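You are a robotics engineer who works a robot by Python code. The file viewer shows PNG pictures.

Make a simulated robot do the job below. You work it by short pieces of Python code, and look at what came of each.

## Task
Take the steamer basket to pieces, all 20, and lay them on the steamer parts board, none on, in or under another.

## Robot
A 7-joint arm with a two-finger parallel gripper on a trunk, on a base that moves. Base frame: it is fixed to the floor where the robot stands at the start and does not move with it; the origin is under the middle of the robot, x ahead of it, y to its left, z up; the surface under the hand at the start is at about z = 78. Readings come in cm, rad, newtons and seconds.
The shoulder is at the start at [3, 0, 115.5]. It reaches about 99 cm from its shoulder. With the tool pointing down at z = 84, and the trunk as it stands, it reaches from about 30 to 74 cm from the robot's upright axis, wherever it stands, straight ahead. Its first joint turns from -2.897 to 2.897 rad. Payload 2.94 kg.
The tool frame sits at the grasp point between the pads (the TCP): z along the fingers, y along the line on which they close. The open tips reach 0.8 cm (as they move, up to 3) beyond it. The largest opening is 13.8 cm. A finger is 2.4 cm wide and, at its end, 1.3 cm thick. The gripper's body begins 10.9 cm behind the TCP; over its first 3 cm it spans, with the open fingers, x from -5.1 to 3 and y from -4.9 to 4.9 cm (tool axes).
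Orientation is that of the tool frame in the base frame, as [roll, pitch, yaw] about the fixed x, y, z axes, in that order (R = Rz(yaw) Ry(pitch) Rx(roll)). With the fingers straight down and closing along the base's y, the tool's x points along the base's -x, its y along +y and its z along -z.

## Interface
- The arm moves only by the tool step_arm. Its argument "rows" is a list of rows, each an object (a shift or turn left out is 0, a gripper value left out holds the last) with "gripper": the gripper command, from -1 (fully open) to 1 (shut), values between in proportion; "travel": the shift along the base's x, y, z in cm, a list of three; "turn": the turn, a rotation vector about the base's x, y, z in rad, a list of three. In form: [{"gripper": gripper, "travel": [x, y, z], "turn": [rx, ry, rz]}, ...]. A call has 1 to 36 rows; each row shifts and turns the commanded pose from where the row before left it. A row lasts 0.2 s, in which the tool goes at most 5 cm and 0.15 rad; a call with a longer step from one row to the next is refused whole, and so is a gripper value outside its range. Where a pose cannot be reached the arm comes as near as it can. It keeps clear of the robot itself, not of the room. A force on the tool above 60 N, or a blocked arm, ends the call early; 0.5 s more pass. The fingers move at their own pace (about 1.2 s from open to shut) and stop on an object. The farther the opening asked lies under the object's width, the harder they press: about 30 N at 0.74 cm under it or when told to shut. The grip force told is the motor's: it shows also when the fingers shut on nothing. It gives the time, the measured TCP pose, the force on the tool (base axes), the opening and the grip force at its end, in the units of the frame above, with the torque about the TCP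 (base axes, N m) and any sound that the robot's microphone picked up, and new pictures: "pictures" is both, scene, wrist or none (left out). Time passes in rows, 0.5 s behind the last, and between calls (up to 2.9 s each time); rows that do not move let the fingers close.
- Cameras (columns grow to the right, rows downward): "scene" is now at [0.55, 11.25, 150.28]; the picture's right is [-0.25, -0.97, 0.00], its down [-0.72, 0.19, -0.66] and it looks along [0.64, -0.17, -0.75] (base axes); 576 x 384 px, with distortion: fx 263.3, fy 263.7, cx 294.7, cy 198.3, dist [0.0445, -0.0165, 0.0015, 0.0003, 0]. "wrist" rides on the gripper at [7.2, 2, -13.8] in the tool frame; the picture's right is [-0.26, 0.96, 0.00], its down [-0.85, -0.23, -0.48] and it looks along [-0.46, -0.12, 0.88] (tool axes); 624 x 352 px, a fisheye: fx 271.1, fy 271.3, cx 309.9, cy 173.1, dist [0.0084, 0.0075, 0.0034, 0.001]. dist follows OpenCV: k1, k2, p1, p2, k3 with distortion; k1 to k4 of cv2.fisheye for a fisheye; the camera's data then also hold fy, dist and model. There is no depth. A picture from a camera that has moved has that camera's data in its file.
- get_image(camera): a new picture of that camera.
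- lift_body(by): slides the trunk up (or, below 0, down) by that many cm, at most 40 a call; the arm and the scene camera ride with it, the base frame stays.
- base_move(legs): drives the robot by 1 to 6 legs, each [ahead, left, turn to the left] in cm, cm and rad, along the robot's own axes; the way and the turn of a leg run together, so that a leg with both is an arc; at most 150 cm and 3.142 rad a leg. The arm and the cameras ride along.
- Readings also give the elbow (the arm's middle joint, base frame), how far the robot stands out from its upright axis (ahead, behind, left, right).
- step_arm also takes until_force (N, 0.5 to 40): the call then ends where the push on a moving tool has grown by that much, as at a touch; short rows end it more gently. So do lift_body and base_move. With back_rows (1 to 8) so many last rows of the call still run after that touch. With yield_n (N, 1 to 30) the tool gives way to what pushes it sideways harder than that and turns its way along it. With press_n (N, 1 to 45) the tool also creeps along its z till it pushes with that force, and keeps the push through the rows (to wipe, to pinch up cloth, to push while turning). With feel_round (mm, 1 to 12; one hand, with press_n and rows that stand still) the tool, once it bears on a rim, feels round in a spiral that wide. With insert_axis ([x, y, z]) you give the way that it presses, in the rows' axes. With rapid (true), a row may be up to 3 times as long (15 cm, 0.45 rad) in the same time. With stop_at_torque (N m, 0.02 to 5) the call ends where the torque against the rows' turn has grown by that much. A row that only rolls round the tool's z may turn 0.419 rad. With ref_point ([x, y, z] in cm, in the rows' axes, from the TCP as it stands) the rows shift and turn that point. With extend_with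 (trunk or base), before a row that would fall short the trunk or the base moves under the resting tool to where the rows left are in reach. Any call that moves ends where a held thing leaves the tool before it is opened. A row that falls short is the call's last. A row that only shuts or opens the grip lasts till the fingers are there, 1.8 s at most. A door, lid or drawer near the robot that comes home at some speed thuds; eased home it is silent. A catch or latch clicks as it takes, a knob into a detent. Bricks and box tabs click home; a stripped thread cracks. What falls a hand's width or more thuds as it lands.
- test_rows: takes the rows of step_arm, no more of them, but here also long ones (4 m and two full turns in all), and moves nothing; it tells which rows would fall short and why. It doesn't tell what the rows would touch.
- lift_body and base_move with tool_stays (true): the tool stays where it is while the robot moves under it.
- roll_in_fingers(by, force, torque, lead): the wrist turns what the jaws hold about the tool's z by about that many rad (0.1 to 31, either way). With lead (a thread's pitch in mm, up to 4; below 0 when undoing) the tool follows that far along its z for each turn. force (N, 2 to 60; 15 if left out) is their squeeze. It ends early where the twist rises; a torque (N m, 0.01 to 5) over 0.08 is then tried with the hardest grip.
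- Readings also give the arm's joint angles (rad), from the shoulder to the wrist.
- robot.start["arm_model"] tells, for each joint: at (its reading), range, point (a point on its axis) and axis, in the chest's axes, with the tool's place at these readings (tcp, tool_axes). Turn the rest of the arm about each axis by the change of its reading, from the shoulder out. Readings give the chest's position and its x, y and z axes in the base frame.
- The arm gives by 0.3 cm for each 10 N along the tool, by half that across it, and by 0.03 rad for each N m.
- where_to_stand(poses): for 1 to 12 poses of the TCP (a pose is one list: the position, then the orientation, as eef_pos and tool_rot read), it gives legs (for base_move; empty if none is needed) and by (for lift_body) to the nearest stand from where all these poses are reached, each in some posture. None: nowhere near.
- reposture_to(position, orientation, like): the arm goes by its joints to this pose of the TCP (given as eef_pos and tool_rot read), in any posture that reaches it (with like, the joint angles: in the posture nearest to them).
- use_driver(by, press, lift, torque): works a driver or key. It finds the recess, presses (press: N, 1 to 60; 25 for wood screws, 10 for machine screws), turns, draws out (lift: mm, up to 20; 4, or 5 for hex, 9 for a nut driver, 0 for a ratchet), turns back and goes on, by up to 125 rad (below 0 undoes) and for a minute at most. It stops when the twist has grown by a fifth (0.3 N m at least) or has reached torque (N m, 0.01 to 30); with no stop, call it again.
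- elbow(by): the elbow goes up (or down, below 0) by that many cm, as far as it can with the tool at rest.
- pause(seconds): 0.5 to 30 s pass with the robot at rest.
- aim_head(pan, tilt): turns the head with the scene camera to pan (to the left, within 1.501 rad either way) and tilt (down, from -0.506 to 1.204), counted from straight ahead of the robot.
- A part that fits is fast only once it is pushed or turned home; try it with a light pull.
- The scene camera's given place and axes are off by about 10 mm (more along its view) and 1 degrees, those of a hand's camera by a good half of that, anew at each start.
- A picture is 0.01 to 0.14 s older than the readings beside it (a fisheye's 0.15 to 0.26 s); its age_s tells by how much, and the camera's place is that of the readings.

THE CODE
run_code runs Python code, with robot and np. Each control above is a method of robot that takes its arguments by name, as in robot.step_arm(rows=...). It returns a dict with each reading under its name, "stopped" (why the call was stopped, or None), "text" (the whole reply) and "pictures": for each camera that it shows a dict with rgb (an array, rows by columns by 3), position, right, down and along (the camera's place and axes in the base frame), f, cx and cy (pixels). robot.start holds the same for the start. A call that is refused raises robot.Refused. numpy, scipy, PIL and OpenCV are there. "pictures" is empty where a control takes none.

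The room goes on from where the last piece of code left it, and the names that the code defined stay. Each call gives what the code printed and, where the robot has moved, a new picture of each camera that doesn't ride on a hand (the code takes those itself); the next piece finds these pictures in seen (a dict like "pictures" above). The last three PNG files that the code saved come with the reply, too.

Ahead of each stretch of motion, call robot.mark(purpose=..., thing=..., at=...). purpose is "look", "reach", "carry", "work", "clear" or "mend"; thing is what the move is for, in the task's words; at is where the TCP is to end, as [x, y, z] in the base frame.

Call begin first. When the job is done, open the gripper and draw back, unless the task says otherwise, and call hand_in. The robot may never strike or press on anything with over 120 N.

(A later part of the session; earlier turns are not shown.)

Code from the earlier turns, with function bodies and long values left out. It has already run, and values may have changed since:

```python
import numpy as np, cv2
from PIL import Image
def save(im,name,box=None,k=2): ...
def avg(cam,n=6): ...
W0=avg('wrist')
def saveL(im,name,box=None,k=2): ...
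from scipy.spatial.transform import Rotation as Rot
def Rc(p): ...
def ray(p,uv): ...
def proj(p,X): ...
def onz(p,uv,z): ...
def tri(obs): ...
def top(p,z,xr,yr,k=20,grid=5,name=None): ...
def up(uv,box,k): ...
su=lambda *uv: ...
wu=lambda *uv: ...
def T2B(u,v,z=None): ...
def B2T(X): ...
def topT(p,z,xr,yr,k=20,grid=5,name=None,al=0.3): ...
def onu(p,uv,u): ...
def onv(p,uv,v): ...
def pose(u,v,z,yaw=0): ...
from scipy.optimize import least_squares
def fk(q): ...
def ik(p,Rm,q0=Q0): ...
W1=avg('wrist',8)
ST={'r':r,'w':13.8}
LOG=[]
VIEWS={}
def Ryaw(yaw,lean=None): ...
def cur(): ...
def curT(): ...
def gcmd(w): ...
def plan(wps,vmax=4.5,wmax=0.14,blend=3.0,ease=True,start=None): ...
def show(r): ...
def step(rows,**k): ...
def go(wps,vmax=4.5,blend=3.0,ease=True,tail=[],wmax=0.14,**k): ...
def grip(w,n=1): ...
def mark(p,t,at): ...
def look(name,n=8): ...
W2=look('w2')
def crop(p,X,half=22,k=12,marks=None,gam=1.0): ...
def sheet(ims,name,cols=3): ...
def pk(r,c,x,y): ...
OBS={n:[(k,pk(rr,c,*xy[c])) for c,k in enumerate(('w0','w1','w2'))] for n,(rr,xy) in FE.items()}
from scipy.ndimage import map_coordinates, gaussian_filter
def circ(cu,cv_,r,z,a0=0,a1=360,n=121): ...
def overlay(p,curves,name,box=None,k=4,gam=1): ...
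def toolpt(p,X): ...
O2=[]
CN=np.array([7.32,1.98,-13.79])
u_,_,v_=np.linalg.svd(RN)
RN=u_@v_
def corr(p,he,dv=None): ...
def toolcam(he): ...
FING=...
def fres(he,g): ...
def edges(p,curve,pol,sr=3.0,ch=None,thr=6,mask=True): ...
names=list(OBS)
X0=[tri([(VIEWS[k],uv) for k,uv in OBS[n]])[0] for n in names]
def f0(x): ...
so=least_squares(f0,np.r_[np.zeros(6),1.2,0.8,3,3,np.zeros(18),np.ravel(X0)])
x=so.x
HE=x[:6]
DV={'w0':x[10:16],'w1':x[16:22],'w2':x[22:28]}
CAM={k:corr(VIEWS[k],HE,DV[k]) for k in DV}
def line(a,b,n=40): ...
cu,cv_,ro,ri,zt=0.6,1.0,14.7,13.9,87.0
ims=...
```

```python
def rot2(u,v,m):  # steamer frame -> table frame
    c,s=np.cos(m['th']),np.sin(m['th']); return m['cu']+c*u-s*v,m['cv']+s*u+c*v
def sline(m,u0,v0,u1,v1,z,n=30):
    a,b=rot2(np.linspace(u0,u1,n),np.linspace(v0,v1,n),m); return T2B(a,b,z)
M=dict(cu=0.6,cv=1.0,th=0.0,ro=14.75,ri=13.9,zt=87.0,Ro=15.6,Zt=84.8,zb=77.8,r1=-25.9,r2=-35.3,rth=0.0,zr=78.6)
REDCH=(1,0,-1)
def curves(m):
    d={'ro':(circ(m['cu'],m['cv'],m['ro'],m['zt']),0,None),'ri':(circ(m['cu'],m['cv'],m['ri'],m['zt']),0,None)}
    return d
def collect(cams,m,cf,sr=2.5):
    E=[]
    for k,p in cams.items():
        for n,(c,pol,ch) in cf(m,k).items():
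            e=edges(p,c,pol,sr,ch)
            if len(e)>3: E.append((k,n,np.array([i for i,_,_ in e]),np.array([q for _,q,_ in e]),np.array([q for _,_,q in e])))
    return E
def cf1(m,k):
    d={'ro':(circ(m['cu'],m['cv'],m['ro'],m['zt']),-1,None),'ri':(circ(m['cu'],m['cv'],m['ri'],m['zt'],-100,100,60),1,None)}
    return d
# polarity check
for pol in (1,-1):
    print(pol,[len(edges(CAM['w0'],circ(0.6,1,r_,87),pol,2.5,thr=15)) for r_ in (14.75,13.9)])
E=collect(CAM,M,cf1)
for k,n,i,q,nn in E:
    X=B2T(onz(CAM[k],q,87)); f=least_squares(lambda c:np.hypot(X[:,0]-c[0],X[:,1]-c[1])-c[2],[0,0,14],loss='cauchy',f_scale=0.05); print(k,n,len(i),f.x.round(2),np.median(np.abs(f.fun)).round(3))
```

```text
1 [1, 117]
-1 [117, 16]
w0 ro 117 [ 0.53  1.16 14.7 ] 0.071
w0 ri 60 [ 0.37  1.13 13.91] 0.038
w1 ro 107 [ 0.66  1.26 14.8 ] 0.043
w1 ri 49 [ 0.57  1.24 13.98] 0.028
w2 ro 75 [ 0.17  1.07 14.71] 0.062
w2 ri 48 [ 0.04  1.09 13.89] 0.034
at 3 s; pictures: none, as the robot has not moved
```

```python
def joint(cams_raw,E,cf,M,free,pts={},he0=None,verbose=True,fw=1.2,prior={}):
    keys=list(cams_raw); pn=list(pts); P0=[tri([(corr(cams_raw[k],HE),uv) for k,uv in pts[n]])[0] for n in pn]; nk=len(keys); nf=len(free)
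    def un(x):
        m=dict(M); m.update(zip(free,x[10+6*nk:10+6*nk+nf])); dv={k:x[10+6*i:16+6*i] for i,k in enumerate(keys)}
        return x[:6],x[6:10],dv,m,x[10+6*nk+nf:].reshape(-1,3)
    def f(x):
        he,g,dv,m,P=un(x); cams={k:corr(cams_raw[k],he,dv[k]) for k in keys}
        r=[fres(he,g)/fw,he[:3]/0.4,he[3:]/0.008,[(g[0]-1.17)/0.05,(g[1]-0.8)/0.08],[(m[k]-v[0])/v[1] for k,v in prior.items()]]
        for k in keys: r+=[dv[k][:3]/([0.2,0.2,0.05] if k=='w0' else 0.04),dv[k][3:]/(0.002 if k=='w0' else 0.001)]
        for n,X in zip(pn,P):
            for k,uv in pts[n]: r.append((proj(cams[k],X)[0]-uv)/0.5)
        cs={k:cf(m,k) for k in keys}
        for k,n,i,q,nn in E:
            e=((proj(cams[k],cs[k][n][0][i])-q)*nn).sum(1); r.append(np.sign(e)*np.sqrt(np.log1p((e/0.4)**2))*0.6)
        return np.concatenate(r)
    x0=np.r_[HE,1.15,0.8,2.85,3.3,np.zeros(6*nk),[M[k] for k in free],np.ravel(P0)]
    so=least_squares(f,x0,x_scale='jac',max_nfev=40); he,g,dv,m,P=un(so.x)
    sd=np.sqrt(np.diag(np.linalg.pinv(so.jac.T@so.jac)))
    if verbose:
        print('he',he.round(4),'sd',sd[:6].round(3),'g',g.round(2),'cost',round(so.cost,1),'cam in tool',toolcam(he)['position'].round(2))
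        print({k:(round(float(m[k]),3),round(float(s),3)) for k,s in zip(free,sd[10+6*nk:])})
        print({k:np.r_[dv[k][:3].round(2),(dv[k][3:]*1000).round(1)].tolist() for k in keys})
        for n,X in zip(pn,P): print(n,B2T(X).round(2))
    return he,dv,m,{k:corr(cams_raw[k],he,dv[k]) for k in keys}
M['zt']=86.6
HE,DV,M,CAM=joint(VIEWS,E,cf1,M,['cu','cv','ro','ri','zt'],OBS)
al=[]
for z in (80.5,81.5): al+=[topT(CAM[k],z,(-16,17),(-15,17),15,grid=2,al=0.2) for k in CAM]
sheet(al,'a.png')
al=[]
for z in (77,78,79): al+=[topT(CAM[k],z,(-19,-4),(-48,-15),14,grid=2,al=0.2) for k in CAM]
sheet(al,'b.png')
```

```text
he [ 0.4211  0.1675  0.5372  0.0029 -0.0107  0.0071] sd [0.047 0.055 0.097 0.002 0.002 0.003] g [1.15 0.78 2.82 3.32] cost 44.0 cam in tool [  6.82   2.28 -13.4 ]
{'cu': (0.983, 0.126), 'cv': (1.551, 0.08), 'ro': (14.936, 0.075), 'ri': (14.038, 0.071), 'zt': (86.779, 0.193)}
{'w0': [-0.27, -0.11, 0.02, -0.2, -1.6, -1.3], 'w1': [-0.04, -0.07, 0.02, -2.1, 0.6, -0.6], 'w2': [0.06, 0.08, -0.03, 2.1, -0.9, 1.2]}
N_o1 [-16.43   0.73  82.72]
N_o2 [-16.54   2.05  83.01]
N_i1 [-14.89   0.79  82.75]
N_i2 [-14.98   2.05  83.22]
NL_o1 [-8.44 16.26 83.19]
NL_o2 [-7.45 16.92 83.05]
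NL_b [-8.46 16.19 81.97]
EL_1 [-0.89 19.82 85.81]
EL_2 [ 2.34 19.97 85.64]
at 3 s; pictures: a.png, b.png
```

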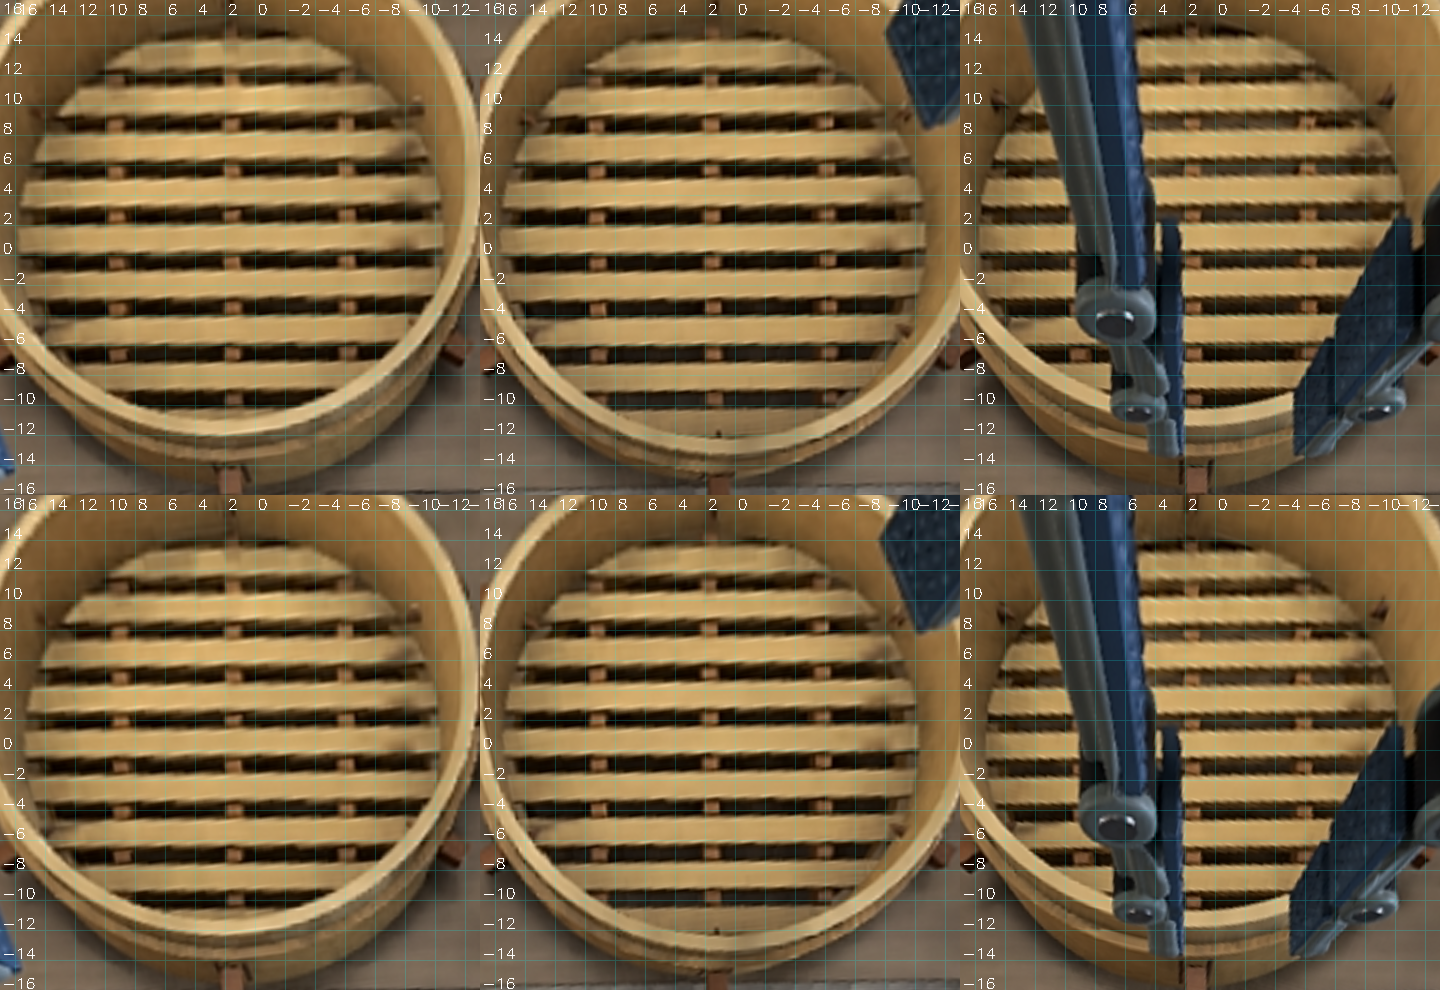

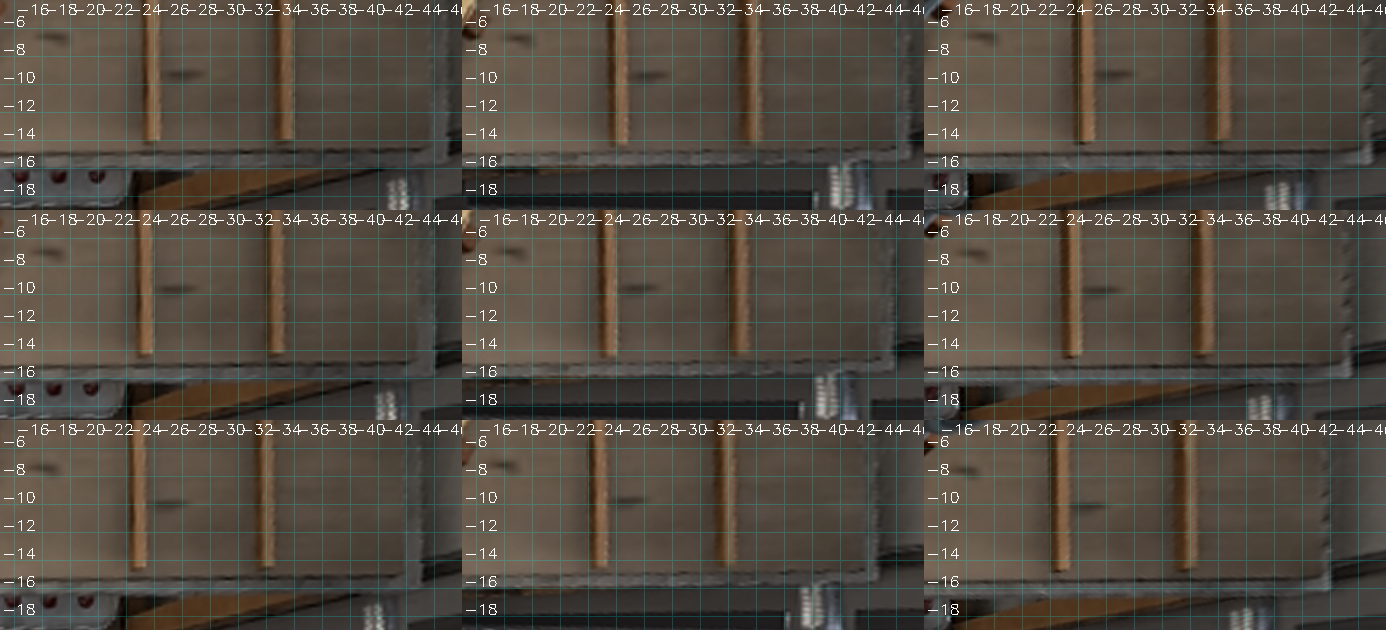

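```python
mark('reach','near peg',(-16.4,1.3,84.9))
go([(-16.5,1.3,88.4,0,3.0)],vmax=3.5)
W3=look('w3'); c=corr(W3,HE)
def box(u0,u1,v0,v1,z,th=0,c=(0,0)):
    a=np.array([u0,u1,u1,u0,u0]);b=np.array([v0,v0,v1,v1,v0]); cs,sn=np.cos(th),np.sin(th)
    return T2B(c[0]+cs*a-sn*b,c[1]+sn*a+cs*b,z)
def ze(w): return np.interp(w,[0,1.3,3,4,8,13.8],[3.0,2.98,2.9,2.82,2.3,0.8])
def tips(p,dz=0):
    w=p['w']; return [toolpt(p,[(1.2,s*w/2,ze(w)+dz),(-1.2,s*w/2,ze(w)+dz),(-1.2,s*(w/2+1.3),ze(w)+dz),(1.2,s*(w/2+1.3),ze(w)+dz),(1.2,s*w/2,ze(w)+dz)]) for s in (-1,1)]
overlay(c,[box(-16.5,-14.95,0.72,2.03,83.0)]+tips(W3)+[circ(M['cu'],M['cv'],M['ro'],M['zt'])],'a.png',(210,50,420,230),6);
```

```text
T [-16.51   1.36  88.32] yaw -0.2 rp [ 3.138e+00 -1.000e-03] F [-0.3, 1.0, 0.2] tq [-0.02, 0.0, -0.02] w 2.97 gf 0.0 t 4.5 
   > joints allow a turn about the tool's z of: [3.665, -4.538]
at 4 s; pictures: scene, a.png
```

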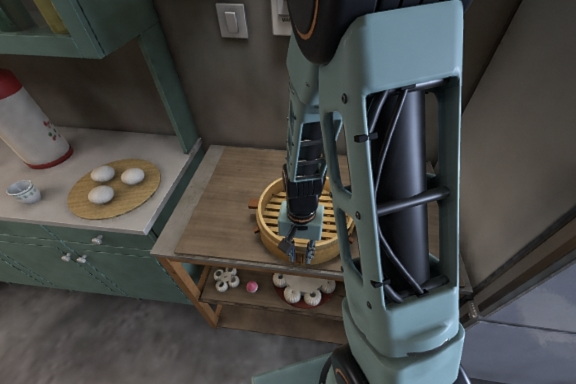

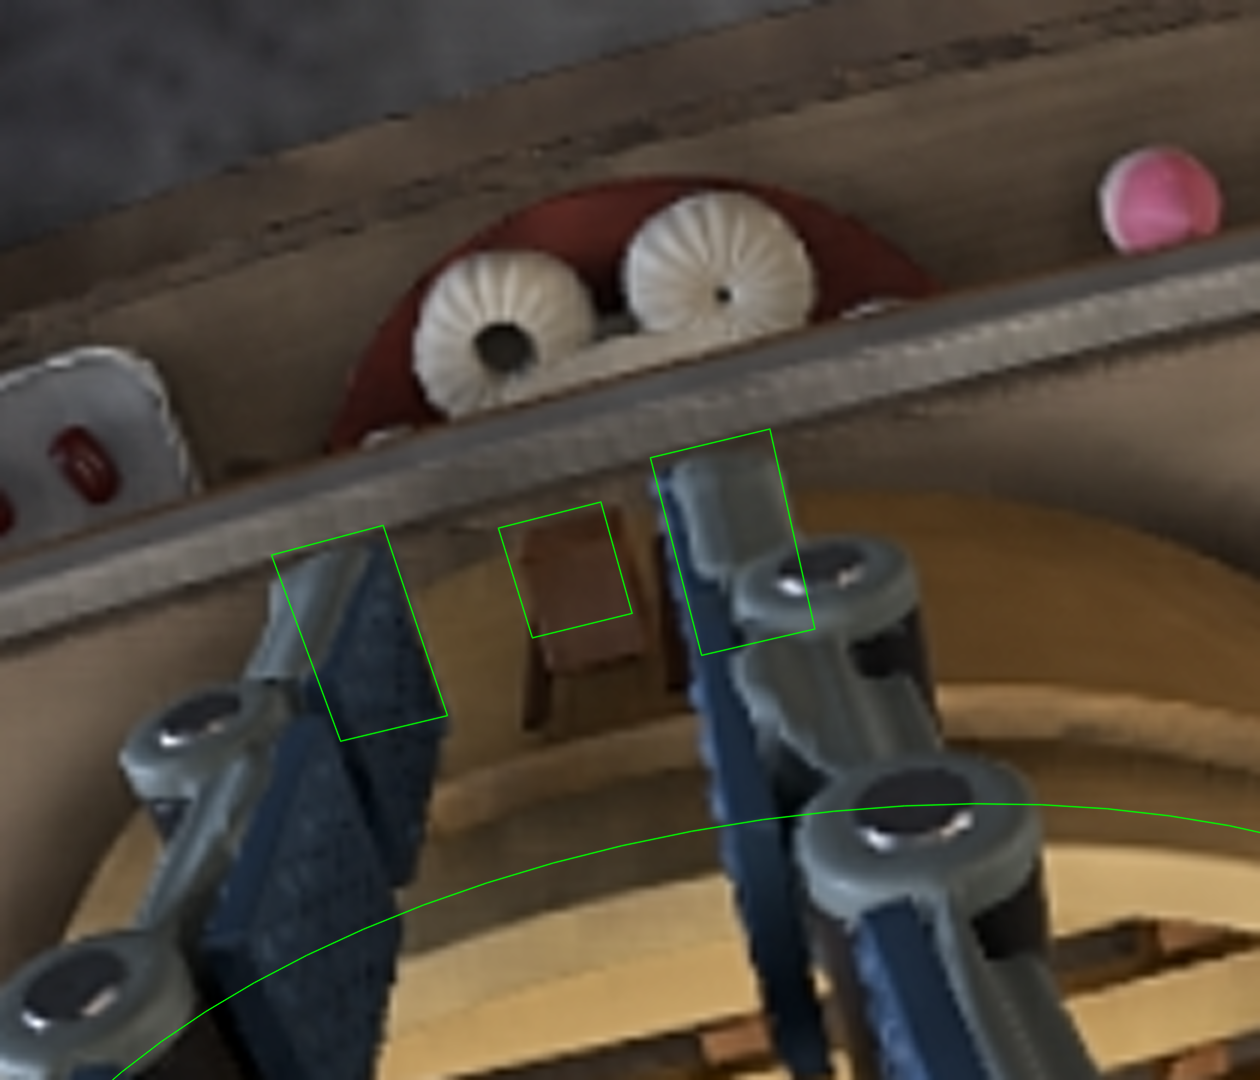

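```python
for n,uv in zip(('N_o1','N_o2','N_i1','N_i2'),[(520,530),(620,507),(550,672),(646,652)]): OBS[n].append(('w3',up(uv,(210,50),6)))
c3=corr(W3,HE); m3=dict(M); m3['zt']=87.5
E+=collect({'w3':c3},m3,lambda m,k:{'ro':cf1(m,k)['ro']},sr=5)
overlay(c3,[circ(M['cu'],M['cv'],M['ro'],87.5)]+[onz(c3,q,87) for q in E[-1][3]],'a.png',None,2.5)
HE,DV,M,CAM=joint(VIEWS,E,cf1,M,['cu','cv','ro','ri','zt'],OBS)
for k,p in VIEWS.items():
    t,R=p['tcp']; print(k,(R.T@(p['position']-t)).round(2),Rot.from_matrix(Rc(p)@R@RN.T).as_rotvec().round(4),p['q'])
```

```text
he [ 0.3998  0.1117  0.5378  0.0065 -0.012   0.0062] sd [0.045 0.054 0.097 0.002 0.002 0.003] g [1.16 0.78 2.81 3.3 ] cost 81.7 cam in tool [  6.87   2.27 -13.37]
{'cu': (0.58, 0.098), 'cv': (1.687, 0.069), 'ro': (14.593, 0.05), 'ri': (13.705, 0.047), 'zt': (87.638, 0.139)}
{'w0': [-0.04, -0.01, -0.01, -0.0, -0.0, 0.1], 'w1': [-0.07, -0.08, -0.0, -2.1, 1.5, -0.9], 'w2': [0.12, 0.11, 0.09, 2.0, -3.4, 1.9], 'w3': [-0.05, -0.03, -0.09, -0.4, 1.3, -0.7]}
N_o1 [-16.34   0.87  82.81]
N_o2 [-16.46   2.18  83.21]
N_i1 [-14.99   0.93  84.  ]
N_i2 [-15.05   2.14  84.26]
NL_o1 [-8.57 16.11 83.92]
NL_o2 [-7.6  16.75 83.8 ]
NL_b [-8.58 16.04 82.74]
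EL_1 [-1.18 19.59 86.55]
EL_2 [ 1.97 19.73 86.41]
Traceback (most recent call last):
  File "code17", line 8, in <module>
    t,R=p['tcp']; print(k,(R.T@(p['position']-t)).round(2),Rot.from_matrix(Rc(p)@R@RN.T).as_rotvec().round(4),p['q'])
                                                                                                              ~^^^^^
KeyError: 'q'
at 4 s; pictures: a.png
```

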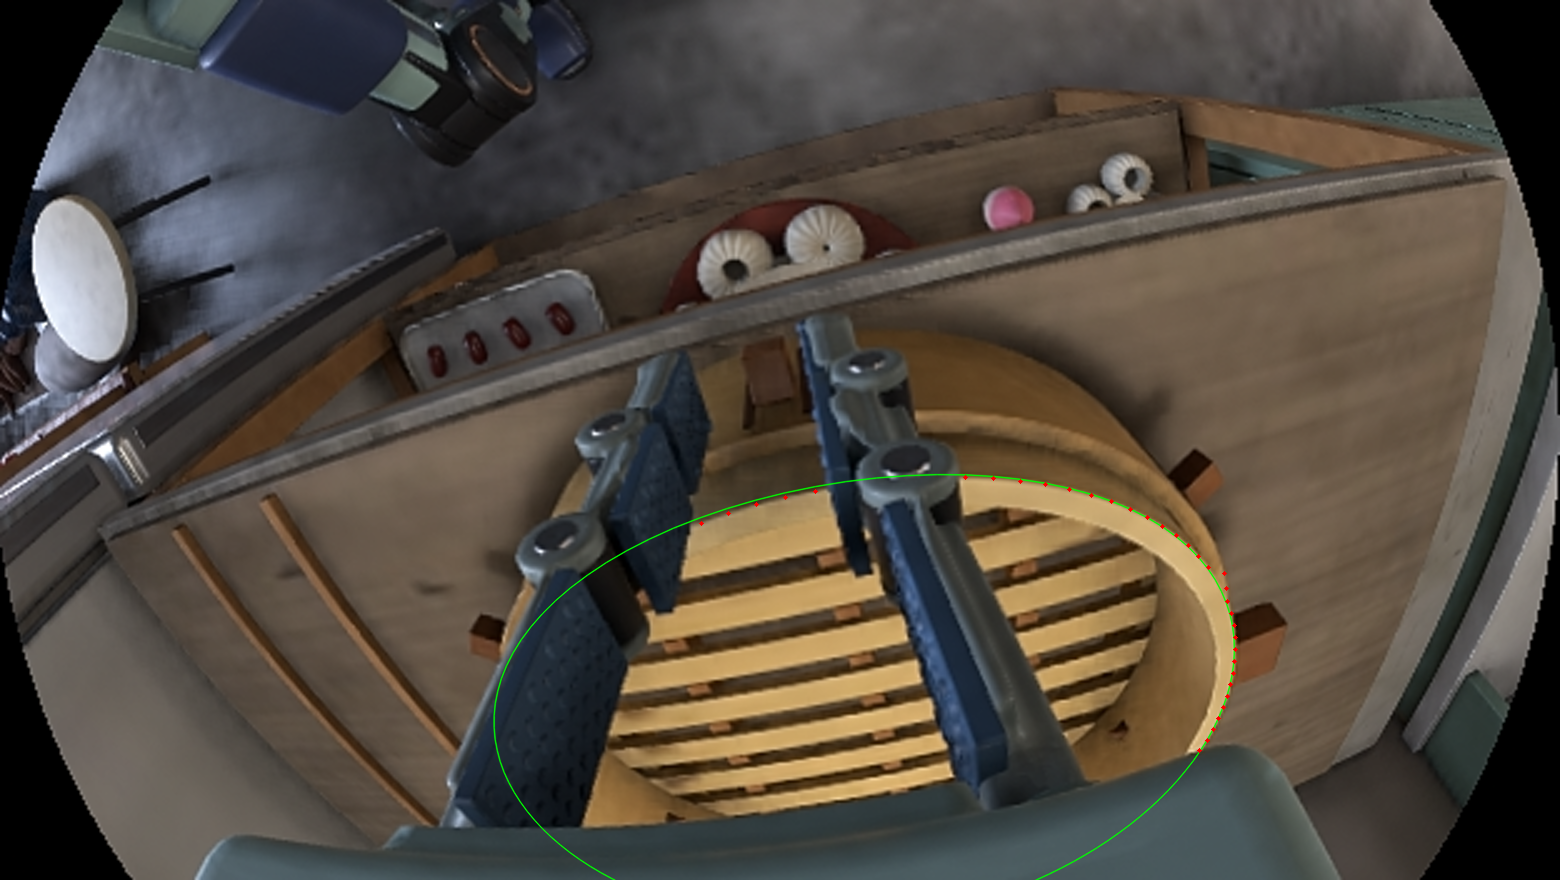

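```python
for k,p in VIEWS.items():
    t,R=p['tcp']; print(k,(R.T@(p['position']-t)).round(2),Rot.from_matrix(Rc(p)@R@RN.T).as_rotvec().round(4),p.get('q'))
sift=cv2.SIFT_create(contrastThreshold=0.012); clahe=cv2.createCLAHE(2.0,(8,8))
def gmask(p):
    rgb=p['rgb'].astype(int); m=np.ones(rgb.shape[:2],np.uint8)
    c=toolcam(HE); w=p.get('w',13.79)
    for s in (-1,1):
        pts=np.array([(x_,s*(yy+d),z_) for x_ in (-1.9,1.9) for d in (-0.5,2.4) for yy,z_ in ((w/2,ze(w)+0.2),(w/2,ze(w)-7.5),(min(w/2,3.0),-11),(3.0,-11))])
        cv2.fillConvexPoly(m,cv2.convexHull(proj(c,pts).astype(np.int32)),0)
    m[296:]=0; yy,xx=np.mgrid[:352,:624]; m[np.hypot(xx-310,yy-174)>295]=0
    return m
def feats(p):
    if 'kp' not in p:
        g=cv2.resize(cv2.cvtColor(p['rgb'],cv2.COLOR_RGB2GRAY),None,fx=2,fy=2,interpolation=cv2.INTER_CUBIC); g=clahe.apply(g)
        kp,de=sift.detectAndCompute(g,cv2.resize(gmask(p),None,fx=2,fy=2,interpolation=cv2.INTER_NEAREST))
        p['kp']=(np.array([k.pt for k in kp])+0.25)/2-0.5; p['de']=de
    return p['kp'],p['de']
def match(a,b,tol=0.014):
    pa,pb=corr(VIEWS[a],HE),corr(VIEWS[b],HE); ka,da=feats(VIEWS[a]); kb,db=feats(VIEWS[b])
    ra,rb=ray(pa,ka),ray(pb,kb); t=pb['position']-pa['position']; t/=np.linalg.norm(t)
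    n=np.cross(t,ra); n/=np.linalg.norm(n,axis=1)[:,None]; ok=np.abs(n@rb.T)<tol
    D=np.sqrt(np.maximum((da**2).sum(1)[:,None]+(db**2).sum(1)[None]-2*da@db.T,0)); D[~ok]=1e3
    out=[]
    for i in range(len(ka)):
        j=np.argsort(D[i])[:2]
        if D[i,j[0]]<230 and D[i,j[0]]<0.7*D[i,j[1]] and np.argmin(D[:,j[0]])==i:
            X,_=tri([(pa,ka[i]),(pb,kb[j[0]])])
            if -15<X[2]<125 and (X-pa['position'])@ra[i]>8: out.append((ka[i],kb[j[0]],X))
    return out
import itertools
MT={(a,b):match(a,b) for a,b in itertools.combinations(VIEWS,2)}
print({k:len(v) for k,v in MT.items()})
im=cv2.resize(W2['rgb'],None,fx=2.5,fy=2.5)
for (a,b),v in MT.items():
    for qa,qb,X in v:
        if 'w2' in (a,b):
            q=(qa if a=='w2' else qb)*2.5; cv2.circle(im,(int(q[0]),int(q[1])),3,(0,255,0) if b=='w3' else (255,0,0),-1); cv2.putText(im,'%.0f'%X[2],(int(q[0]),int(q[1])),0,0.4,(255,255,255))
Image.fromarray(im).save('a.png')
```

```text
w0 [  7.24   1.98 -13.76] [-0.0003  0.0018  0.0001] None
w1 [  7.37   1.99 -13.87] [ 0.0007 -0.0007  0.0006] None
w2 [  7.36   1.96 -13.76] [-0.0004 -0.0011 -0.0007] [-0.182, 0.143, -0.157, 2.377, 0.031, 0.623, 0.382]
w3 [  7.19   1.94 -13.88] [-0.0012 -0.0022 -0.0012] [-0.14, 0.403, -0.096, 2.389, 0.127, 0.353, 0.319]
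{('w0', 'w1'): 305, ('w0', 'w2'): 98, ('w0', 'w3'): 74, ('w1', 'w2'): 80, ('w1', 'w3'): 49, ('w2', 'w3'): 302}
at 4 s; pictures: a.png
```

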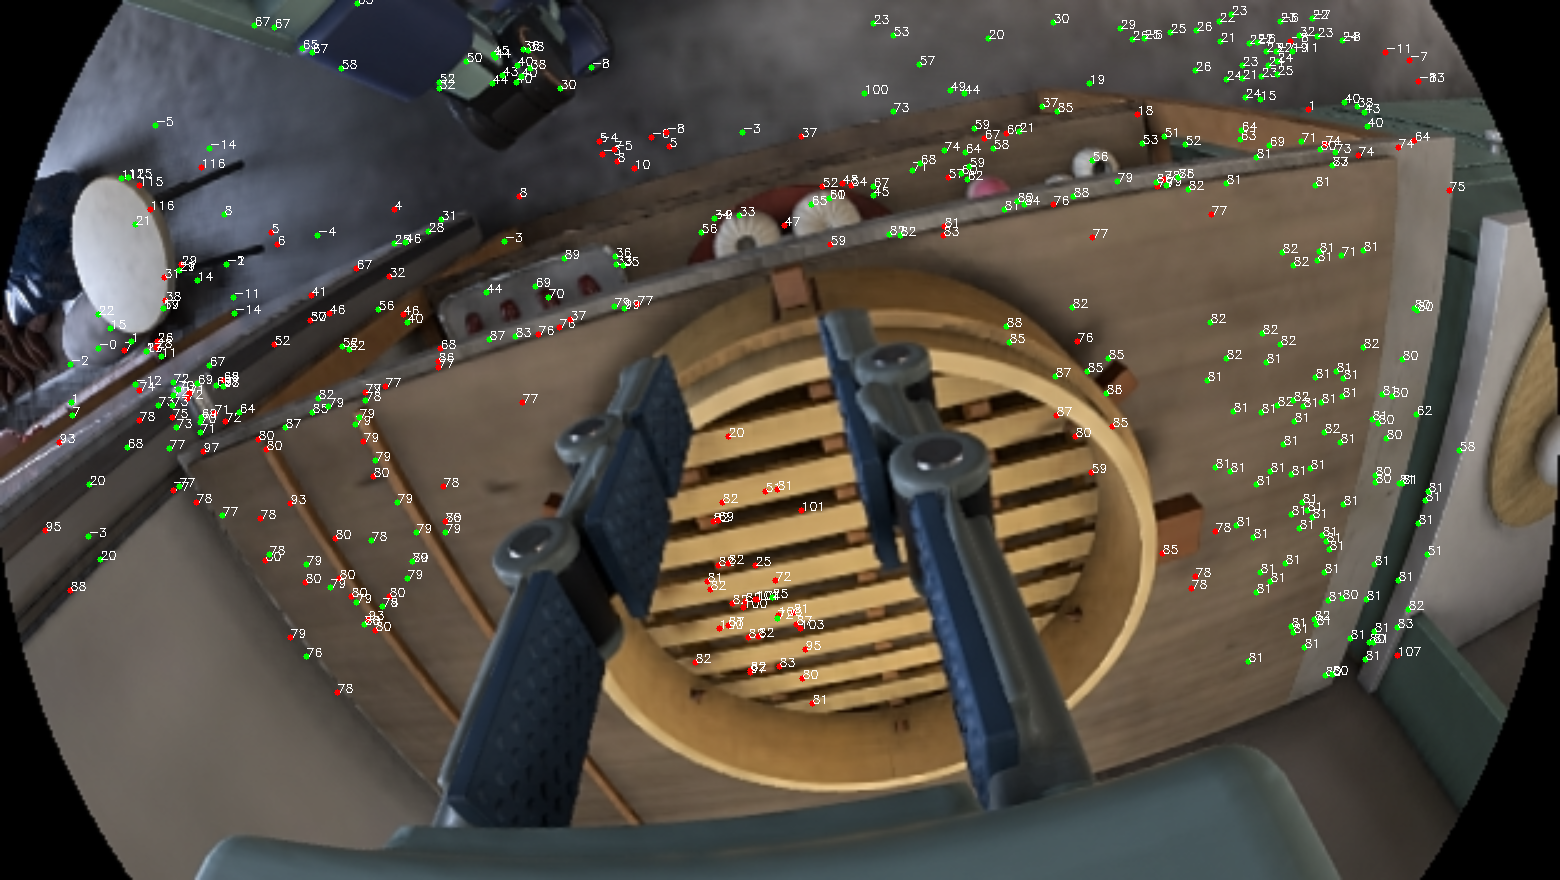

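```python
def classify(MT):
    G={}
    for (a,b),v in MT.items():
        if len(v)<8: continue
        qa=np.array([t[0] for t in v]); qb=np.array([t[1] for t in v]); X=np.array([t[2] for t in v]); pa=corr(VIEWS[a],HE); pb=corr(VIEWS[b],HE)
        Tb=B2T(onz(pa,qa,78.3)); Tt=B2T(onz(pa,qa,87)); Tt2=B2T(onz(pb,qb,87))
        rr=lambda T:np.hypot(T[:,0]-0.6,T[:,1]-1.4)
        onb=(Tb[:,0]>-14)&(Tb[:,0]<35)&(Tb[:,1]<38)&((Tb[:,1]>-22.5))&(rr(Tb)>19)&(rr(Tt)>19)&(rr(Tt2)>19)&(np.abs(X[:,2]-79)<4)
        G[(a,b)]=(qa,qb,onb)
    return G
def rob(e,s): return np.sign(e)*np.sqrt(np.log1p((e/s)**2))
def joint(keys,E,cf,M,free,pts={},G={},verbose=True,fw=1.2,prior={},sp=0.15,sr=0.004,intr=False):
    pn=list(pts); P0=[tri([(corr(VIEWS[k],HE),uv) for k,uv in pts[n]])[0] for n in pn]; nk=len(keys); nf=len(free)
    def un(x):
        m=dict(M); m.update(zip(free,x[10+6*nk:10+6*nk+nf])); dv={k:x[10+6*i:16+6*i] for i,k in enumerate(keys)}
        return x[:6],x[6:10],dv,m,x[10+6*nk+nf:].reshape(-1,3)
    def cam(k,he,dv,m):
        c=corr(VIEWS[k],he,dv[k]); c['f']*=1+m.get('df',0); c['fy']*=1+m.get('df',0); return c
    def f(x):
        he,g,dv,m,P=un(x); cams={k:cam(k,he,dv,m) for k in keys}
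        r=[fres(he,g)/fw,he[:3]/0.4,he[3:]/0.008,[(g[0]-1.17)/0.05,(g[1]-0.8)/0.08],[(m[k]-v[0])/v[1] for k,v in prior.items()]]
        for k in keys: r+=[dv[k][:3]/([0.3,0.3,sp] if k=='w0' else sp),dv[k][3:]/sr]
        for n,X in zip(pn,P):
            for k,uv in pts[n]: r.append((proj(cams[k],X)[0]-uv)/0.5)
        cs={k:cf(m,k) for k in keys}
        for k,n,i,q,nn in E:
            if k in cams: e=((proj(cams[k],cs[k][n][0][i])-q)*nn).sum(1); r.append(rob(e,0.4)*0.6)
        for (a,b),(qa,qb,onb) in G.items():
            if a not in cams or b not in cams: continue
            pa,pb=cams[a],cams[b]; ra,rb=ray(pa,qa[~onb]),ray(pb,qb[~onb]); t=pb['position']-pa['position']
            na=np.cross(t,ra); nb=np.cross(t,rb); e=(na*rb).sum(1)/np.sqrt((na**2).sum(1)+(nb**2).sum(1))*271; r.append(rob(e,0.3))
            if onb.any(): e=(proj(pb,onz(pa,qa[onb],m['zb']))-qb[onb]).ravel(); r.append(rob(e,0.4))
        return np.concatenate(r)
    x0=np.r_[HE,1.15,0.8,2.85,3.3,np.concatenate([DV.get(k,np.zeros(6)) for k in keys]),[M[k] for k in free],np.ravel(P0)]
    so=least_squares(f,x0,x_scale='jac',max_nfev=60); he,g,dv,m,P=un(so.x)
    sd=np.sqrt(np.diag(np.linalg.pinv(so.jac.T@so.jac)))
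    if verbose:
        print('he',he.round(4),'sd',sd[:6].round(3),'g',g.round(2),'cost',round(so.cost,1),len(so.fun),'cam in tool',toolcam(he)['position'].round(2))
        print({k:(round(float(m[k]),3),round(float(s),3)) for k,s in zip(free,sd[10+6*nk:])})
        print({k:np.r_[dv[k][:3].round(2),(dv[k][3:]*1000).round(1)].tolist() for k in keys})
        print({n:B2T(X).round(2).tolist() for n,X in zip(pn,P)})
    return he,dv,m,{k:cam(k,he,dv,m) for k in keys}
G=classify(MT); print({k:int(v[2].sum()) for k,v in G.items()})
OB={k:v for k,v in OBS.items() if not k.startswith('N_o')}
M['zb']=78.5; M['df']=0
HE,DV,M,CAM=joint(list(VIEWS),E,cf1,M,['cu','cv','ro','ri','zt','zb'],OB,G)
_=joint(list(VIEWS),E,cf1,M,['cu','cv','ro','ri','zt','zb','df'],OB,G)
```

```text
{('w0', 'w1'): 15, ('w0', 'w2'): 0, ('w0', 'w3'): 1, ('w1', 'w2'): 3, ('w1', 'w3'): 2, ('w2', 'w3'): 43}
he [ 0.4157  0.1173  0.5759  0.0066 -0.0109  0.0042] sd [0.053 0.059 0.097 0.002 0.003 0.003] g [1.15 0.78 2.8  3.3 ] cost 606.1 1567 cam in tool [  6.85   2.28 -13.34]
{'cu': (0.692, 0.201), 'cv': (1.685, 0.116), 'ro': (14.661, 0.114), 'ri': (13.77, 0.108), 'zt': (87.511, 0.248), 'zb': (78.803, 0.314)}
{'w0': [-0.15, -0.01, -0.04, 0.7, -2.6, -0.5], 'w1': [-0.15, -0.1, 0.01, -0.9, -1.7, -1.7], 'w2': [0.2, 0.03, 0.18, 4.7, -1.6, 3.9], 'w3': [-0.01, 0.07, -0.15, -1.2, 2.3, -1.2]}
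{'N_i1': [-14.91, 0.96, 83.79], 'N_i2': [-14.97, 2.18, 84.05], 'NL_o1': [-8.49, 16.14, 83.9], 'NL_o2': [-7.51, 16.79, 83.78], 'NL_b': [-8.49, 16.08, 82.71], 'EL_1': [-1.08, 19.62, 86.53], 'EL_2': [2.09, 19.76, 86.38]}
he [ 0.414   0.1022  0.5778  0.0075 -0.0111  0.0041] sd [0.053 0.06  0.097 0.002 0.003 0.003] g [1.15 0.78 2.79 3.29] cost 604.5 1567 cam in tool [  6.86   2.28 -13.33]
{'cu': (0.748, 0.203), 'cv': (1.687, 0.116), 'ro': (14.612, 0.115), 'ri': (13.724, 0.109), 'zt': (87.373, 0.252), 'zb': (78.626, 0.319), 'df': (0.007, 0.002)}
{'w0': [-0.18, 0.02, -0.03, 0.2, -2.7, -0.5], 'w1': [-0.18, -0.09, 0.01, -1.8, -1.1, -1.8], 'w2': [0.2, 0.03, 0.19, 5.3, -2.2, 4.0], 'w3': [0.02, 0.06, -0.16, -0.7, 1.4, -1.1]}
{'N_i1': [-14.8, 0.96, 83.65], 'N_i2': [-14.86, 2.18, 83.91], 'NL_o1': [-8.4, 16.08, 83.8], 'NL_o2': [-7.42, 16.73, 83.68], 'NL_b': [-8.4, 16.02, 82.61], 'EL_1': [-1.01, 19.54, 86.42], 'EL_2': [2.15, 19.68, 86.26]}
at 4 s; pictures: none, as the robot has not moved
```

```python
def shift(a,b):
    ga=cv2.cvtColor(a,cv2.COLOR_RGB2GRAY); gb=cv2.cvtColor(b,cv2.COLOR_RGB2GRAY)
    pts=cv2.goodFeaturesToTrack(ga,200,0.02,8,mask=gmask(W3)); q,s,e=cv2.calcOpticalFlowPyrLK(ga,gb,pts,None); d=(q-pts)[s[:,0]==1,0]; return np.median(d,0).round(2),np.median(np.abs(d),0).round(2)
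p=avg('wrist',8); print(shift(W3['rgb'],p['rgb']),p['position'],W3['position'],p['age_s'])
r=robot.pause(seconds=0.5); ST['r']=r; show(r)
p=avg('wrist',8); print(shift(W3['rgb'],p['rgb']),p['position'],W3['position'],p['age_s'])
print(r['text'])
for L in LOG: print(L['chest position'],L['joint angles'],(fk(np.array(L['joint angles']))[0]+L['chest position']-np.array(L['eef_pos'])).round(2),L['robot x, y, heading'],L['chest axes'])
```

```text
(array([ 0., -0.], dtype=float32), array([0.01, 0.01], dtype=float32)) [ 39.77  12.71 102.21] [ 39.77  12.71 102.21] 0.194
T [-16.5    1.36  88.34] yaw -0.2 rp [ 3.136e+00 -1.000e-03] F [1.1, -0.8, 0.5] tq [0.02, 0.0, -0.01] w 2.97 gf 0.0 t 5.0 
   > mean force: [0.06, -0.24, 0.41]
(array([-0.48, -0.08], dtype=float32), array([0.48, 0.11], dtype=float32)) [ 39.77  12.69 102.23] [ 39.77  12.71 102.21] 0.202
time_s: 5.0
eef_pos: [45.71, 8.24, 88.34]
tool_rot: [3.136, -0.001, 2.755]
contact_force: [1.1, -0.8, 0.5]
mean force: [0.06, -0.24, 0.41]
ft_torque: [0.02, 0.0, -0.01]
width: 2.97
grip_force: 0.0
joint angles: [-0.138, 0.401, -0.096, 2.391, 0.127, 0.353, 0.318]
elbow: [30.43, 8.39, 147.16]
trunk travel left (down, up): [-37.5, 7.9]
robot x, y, heading: [10.07, 6.55, -0.001]
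stands out: [40.7, 28.3, 28.3, 28.3]
chest position: [10.3, 6.37, 115.57]
chest axes: [[1.0, 0.0, 0.0], [0.0, 1.0, 0.0], [0.0, 0.0, 1.0]]
head pan, tilt: [-0.257, 0.845]
[10.29, 6.36, 115.57] [-0.182, 0.143, -0.157, 2.377, 0.031, 0.623, 0.382] [ 0.03 -0.05  0.01] [10.07, 6.55, -0.001] [[1.0, 0.0, 0.0001], [0.0, 1.0, 0.0001], [-0.0001, -0.0001, 1.0]]
[10.29, 6.38, 115.57] [-0.14, 0.403, -0.096, 2.389, 0.127, 0.353, 0.319] [ 0.03 -0.02  0.17] [10.07, 6.55, -0.001] [[1.0, 0.0, 0.0001], [0.0, 1.0, -0.0001], [-0.0001, 0.0001, 1.0]]
at 5 s; pictures: scene
```

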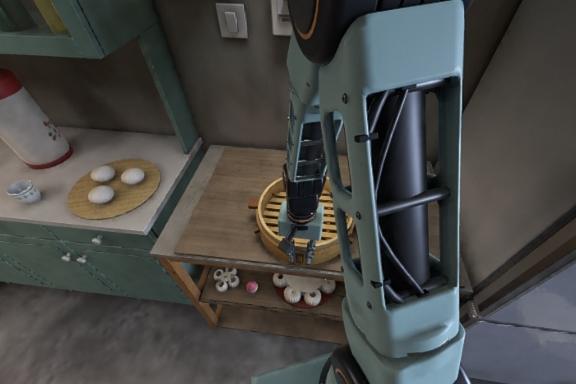

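```python
go([(-16.35,1.55,85.5,0,3.0)],vmax=2.0,until_force=8)
if not ST['r']['stopped']:
    grip(0.4)
    A=look('n_grip')
    mark('work','near peg',(-20,1.55,85.5))
    p,_=curT(); go([(p[0]-1.2,p[1],p[2],0)],vmax=0.5,ease=False,until_force=15)
    B=look('n_pull')
    sheet([overlay(A,[],None,(190,60,500,280),4),overlay(B,[],None,(190,60,500,280),4)],'a.png',1)
```

```text
T [-16.28   1.6   85.39] yaw -0.2 rp [-3.138  0.   ] F [0.4, -0.2, 0.8] tq [0.03, -0.01, 0.0] w 2.97 gf 0.0 t 6.7 
   > joints allow a turn about the tool's z of: [3.665, -4.538]
T [-16.29   1.61  85.39] yaw -0.1 rp [-3.138e+00 -2.000e-03] F [0.4, 0.8, -0.1] tq [0.02, 0.0, 0.01] w 1.31 gf 25.7 t 7.4 
   > mean force: [0.05, 0.65, 0.05]
   > joints allow a turn about the tool's z of: [3.665, -4.538]
T [-17.47   1.65  85.34] yaw 0.2 rp [-3.14   0.007] F [2.1, 0.4, -0.2] tq [0.02, 0.08, 0.0] w 1.31 gf 25.8 t 8.4 
   > joints allow a turn about the tool's z of: [3.665, -4.538]
at 8 s; pictures: scene, a.png
```

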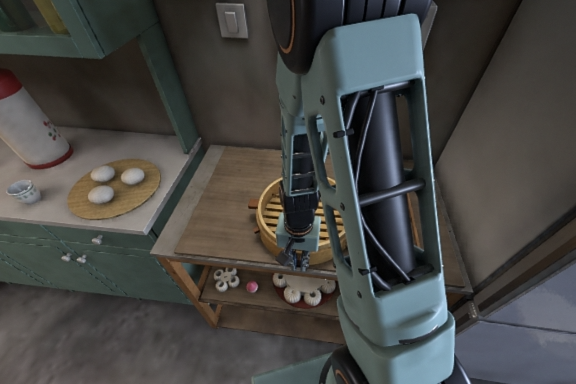

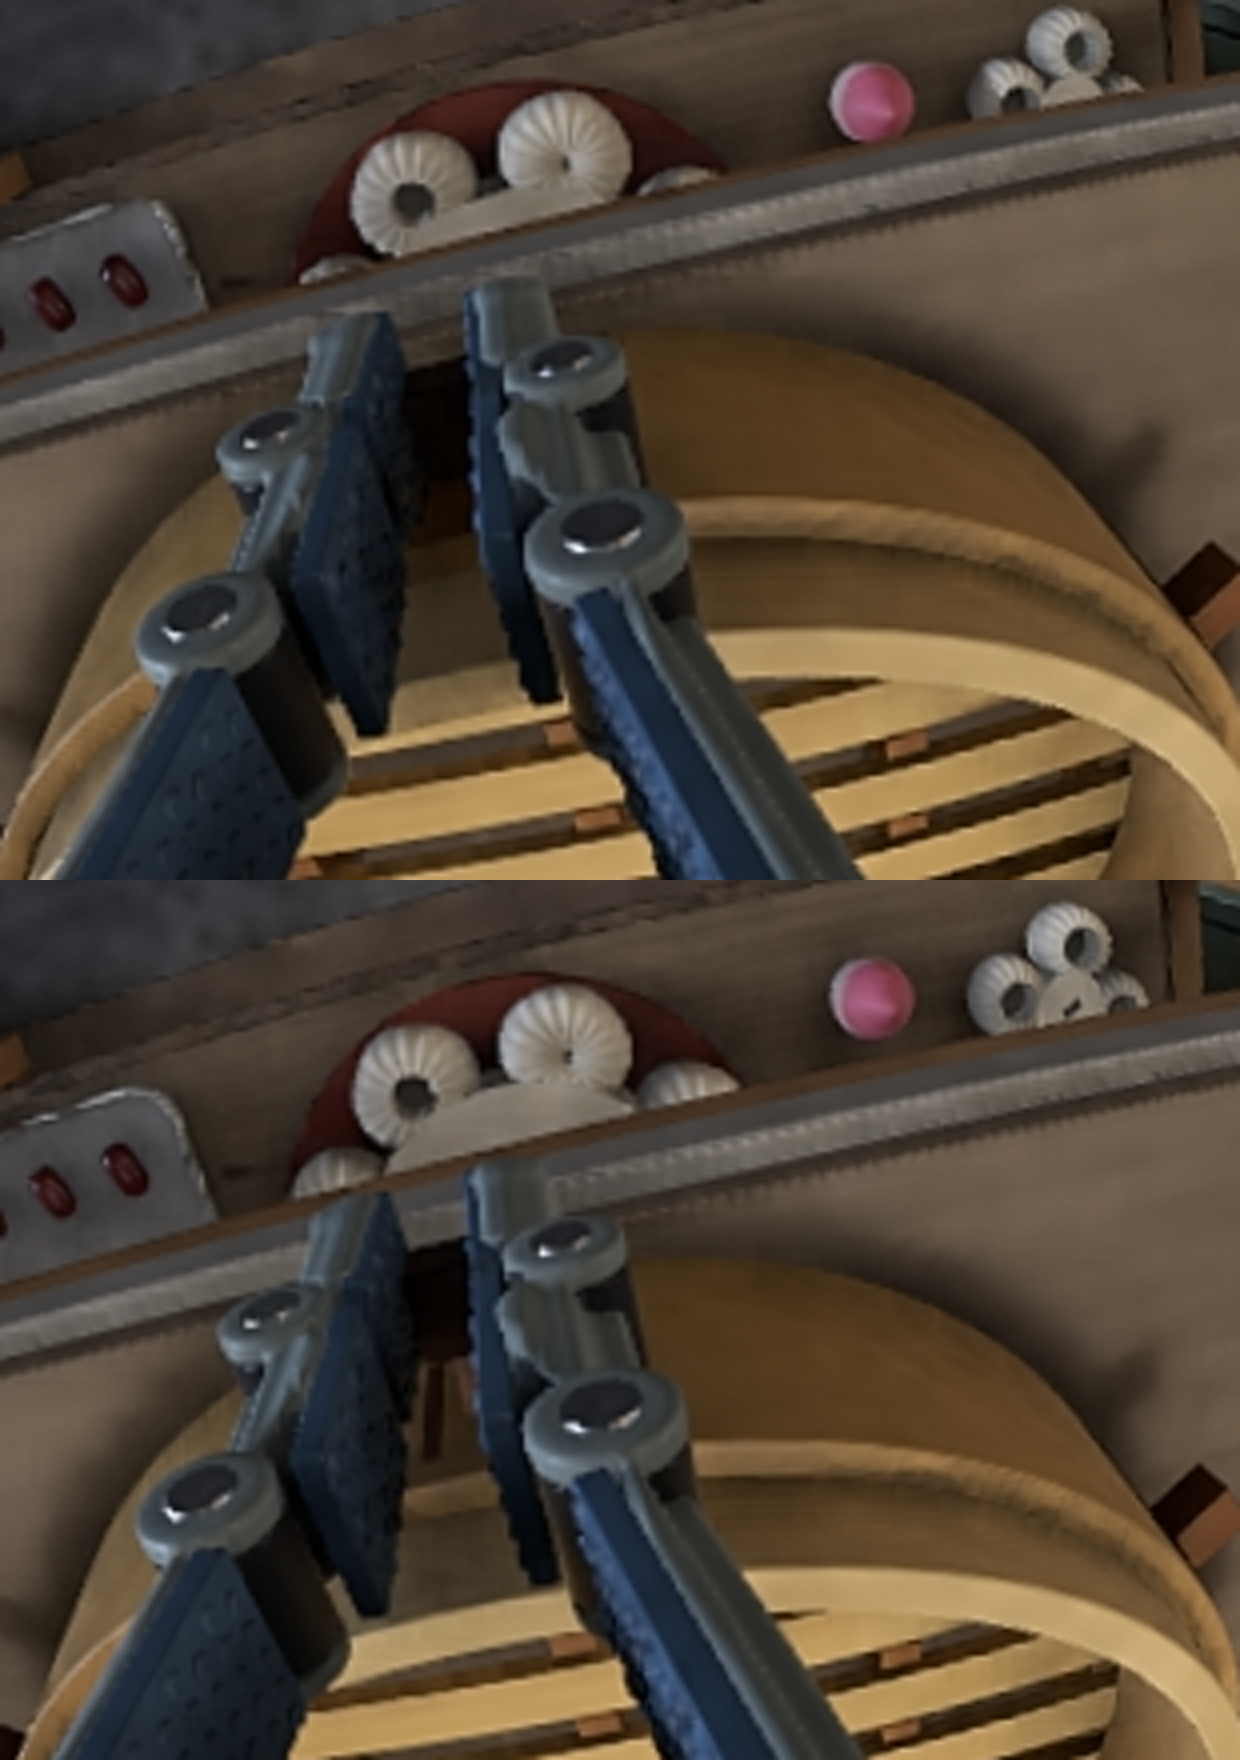

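```python
go([(-20.0,1.6,85.4,0)],vmax=1.0,ease=False,until_force=12)
B=look('n_out')
overlay(B,[],'a.png',(190,60,500,280),5,gam=0.6);
```

```text
T [-19.98   1.55  85.57] yaw -0.2 rp [ 3.136e+00 -2.000e-03] F [-0.2, 0.3, -0.5] tq [-0.01, -0.02, 0.03] w 1.31 gf 25.6 t 10.0 
   > joints allow a turn about the tool's z of: [3.665, -4.712]
at 10 s; pictures: scene, a.png
```

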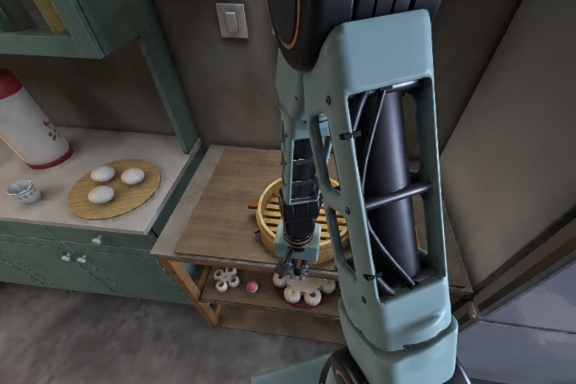

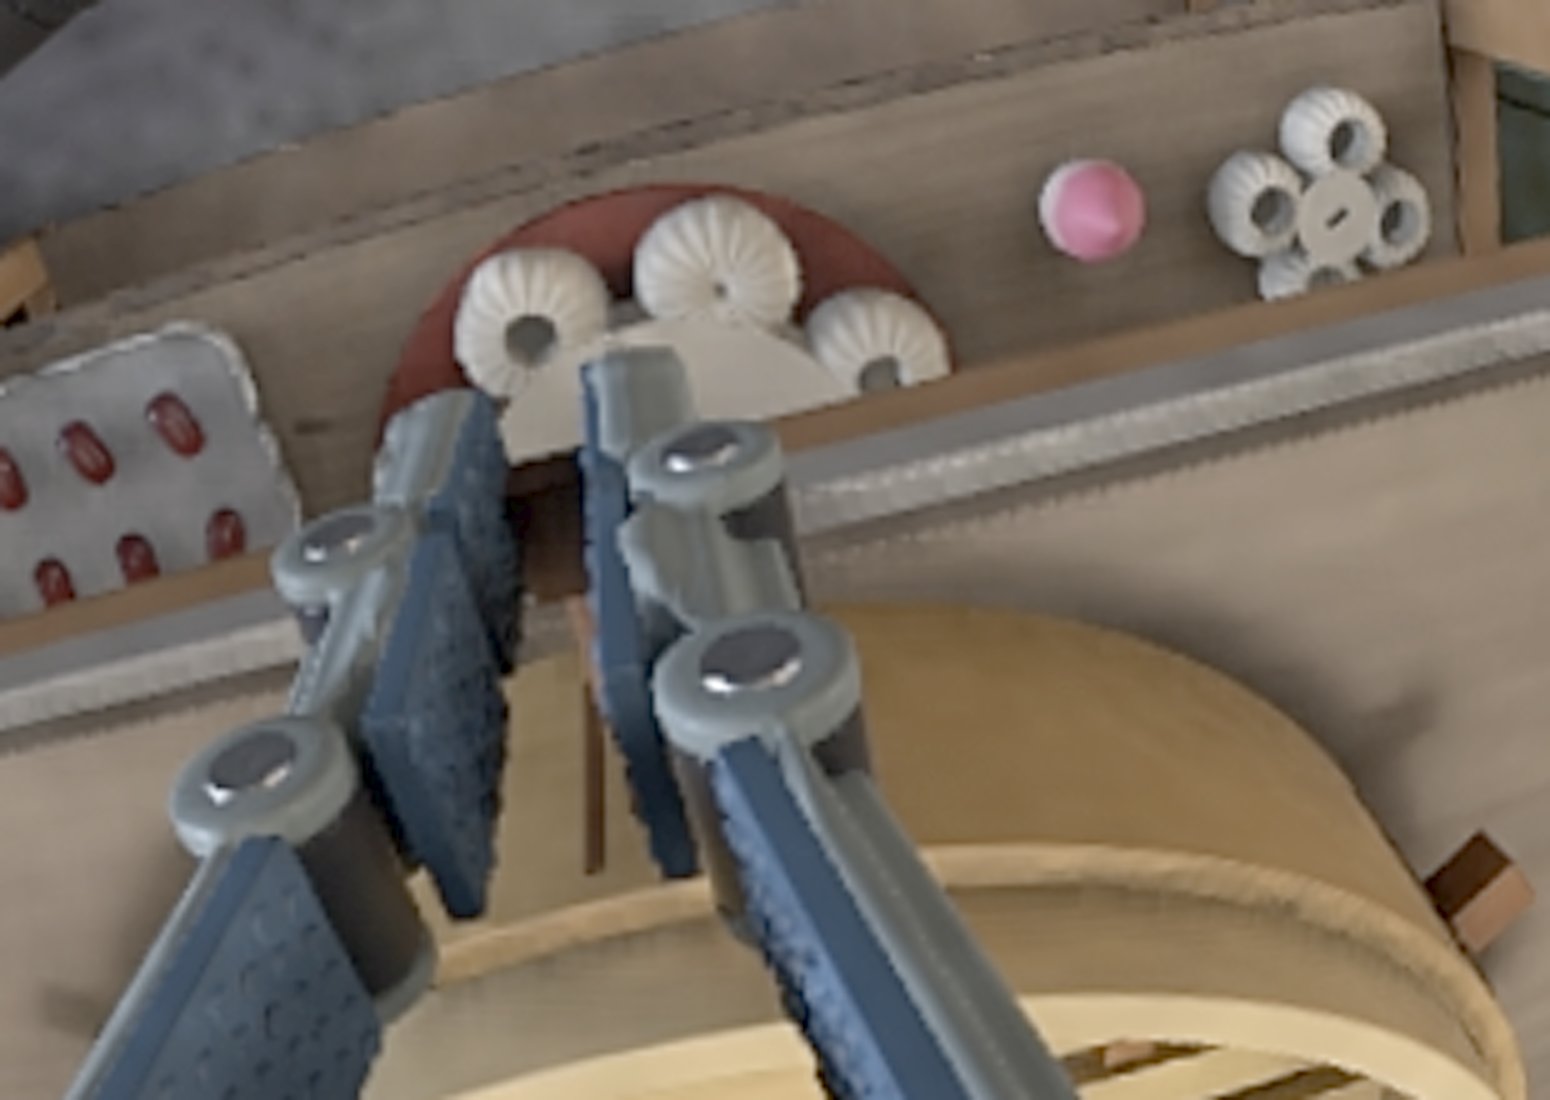

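```python
mark('carry','near peg',(-6,36,81.6))
go([(-19.5,12,86.5,0),(-10,32,86,0),(-6,36,85,0),(-6,36,82.5,0)],blend=[6,5,1.5])
A=look('p1_above')
def touch(maxd=1.8,stp=0.15,f=3):
    n=int(np.ceil(maxd/stp)); return step([{'travel':[0,0,-stp]}]*n,until_force=f)
touch()
B=look('p1_down')
sheet([overlay(A,[],None,None,2.3,gam=0.8),overlay(B,[],None,None,2.3,gam=0.8)],'a.png',1)
```

```text
T [-6.02 35.93 82.71] yaw 0.1 rp [-3.139e+00  1.000e-03] F [0.4, -0.8, 0.3] tq [-0.02, 0.02, 0.03] w 1.31 gf 26.0 t 12.7 
   > joints allow a turn about the tool's z of: [2.618, -4.363]
T [-6.08 35.96 82.  ] yaw 0.1 rp [-3.139e+00  1.000e-03] F [-0.5, 0.1, -0.1] tq [-0.04, -0.01, -0.01] w 1.31 gf 25.5 t 14.4 STOP:stopped in row 6: the force on the tool changed by as much as was asked; the commanded pose now lies on the row's line, as far along as the tool got
   > joints allow a turn about the tool's z of: [2.618, -4.363]
   > stopped in row 6: the force on the tool changed by as much as was asked; the commanded pose now lies on the row's line, as far along as the tool got
at 14 s; pictures: scene, a.png
```

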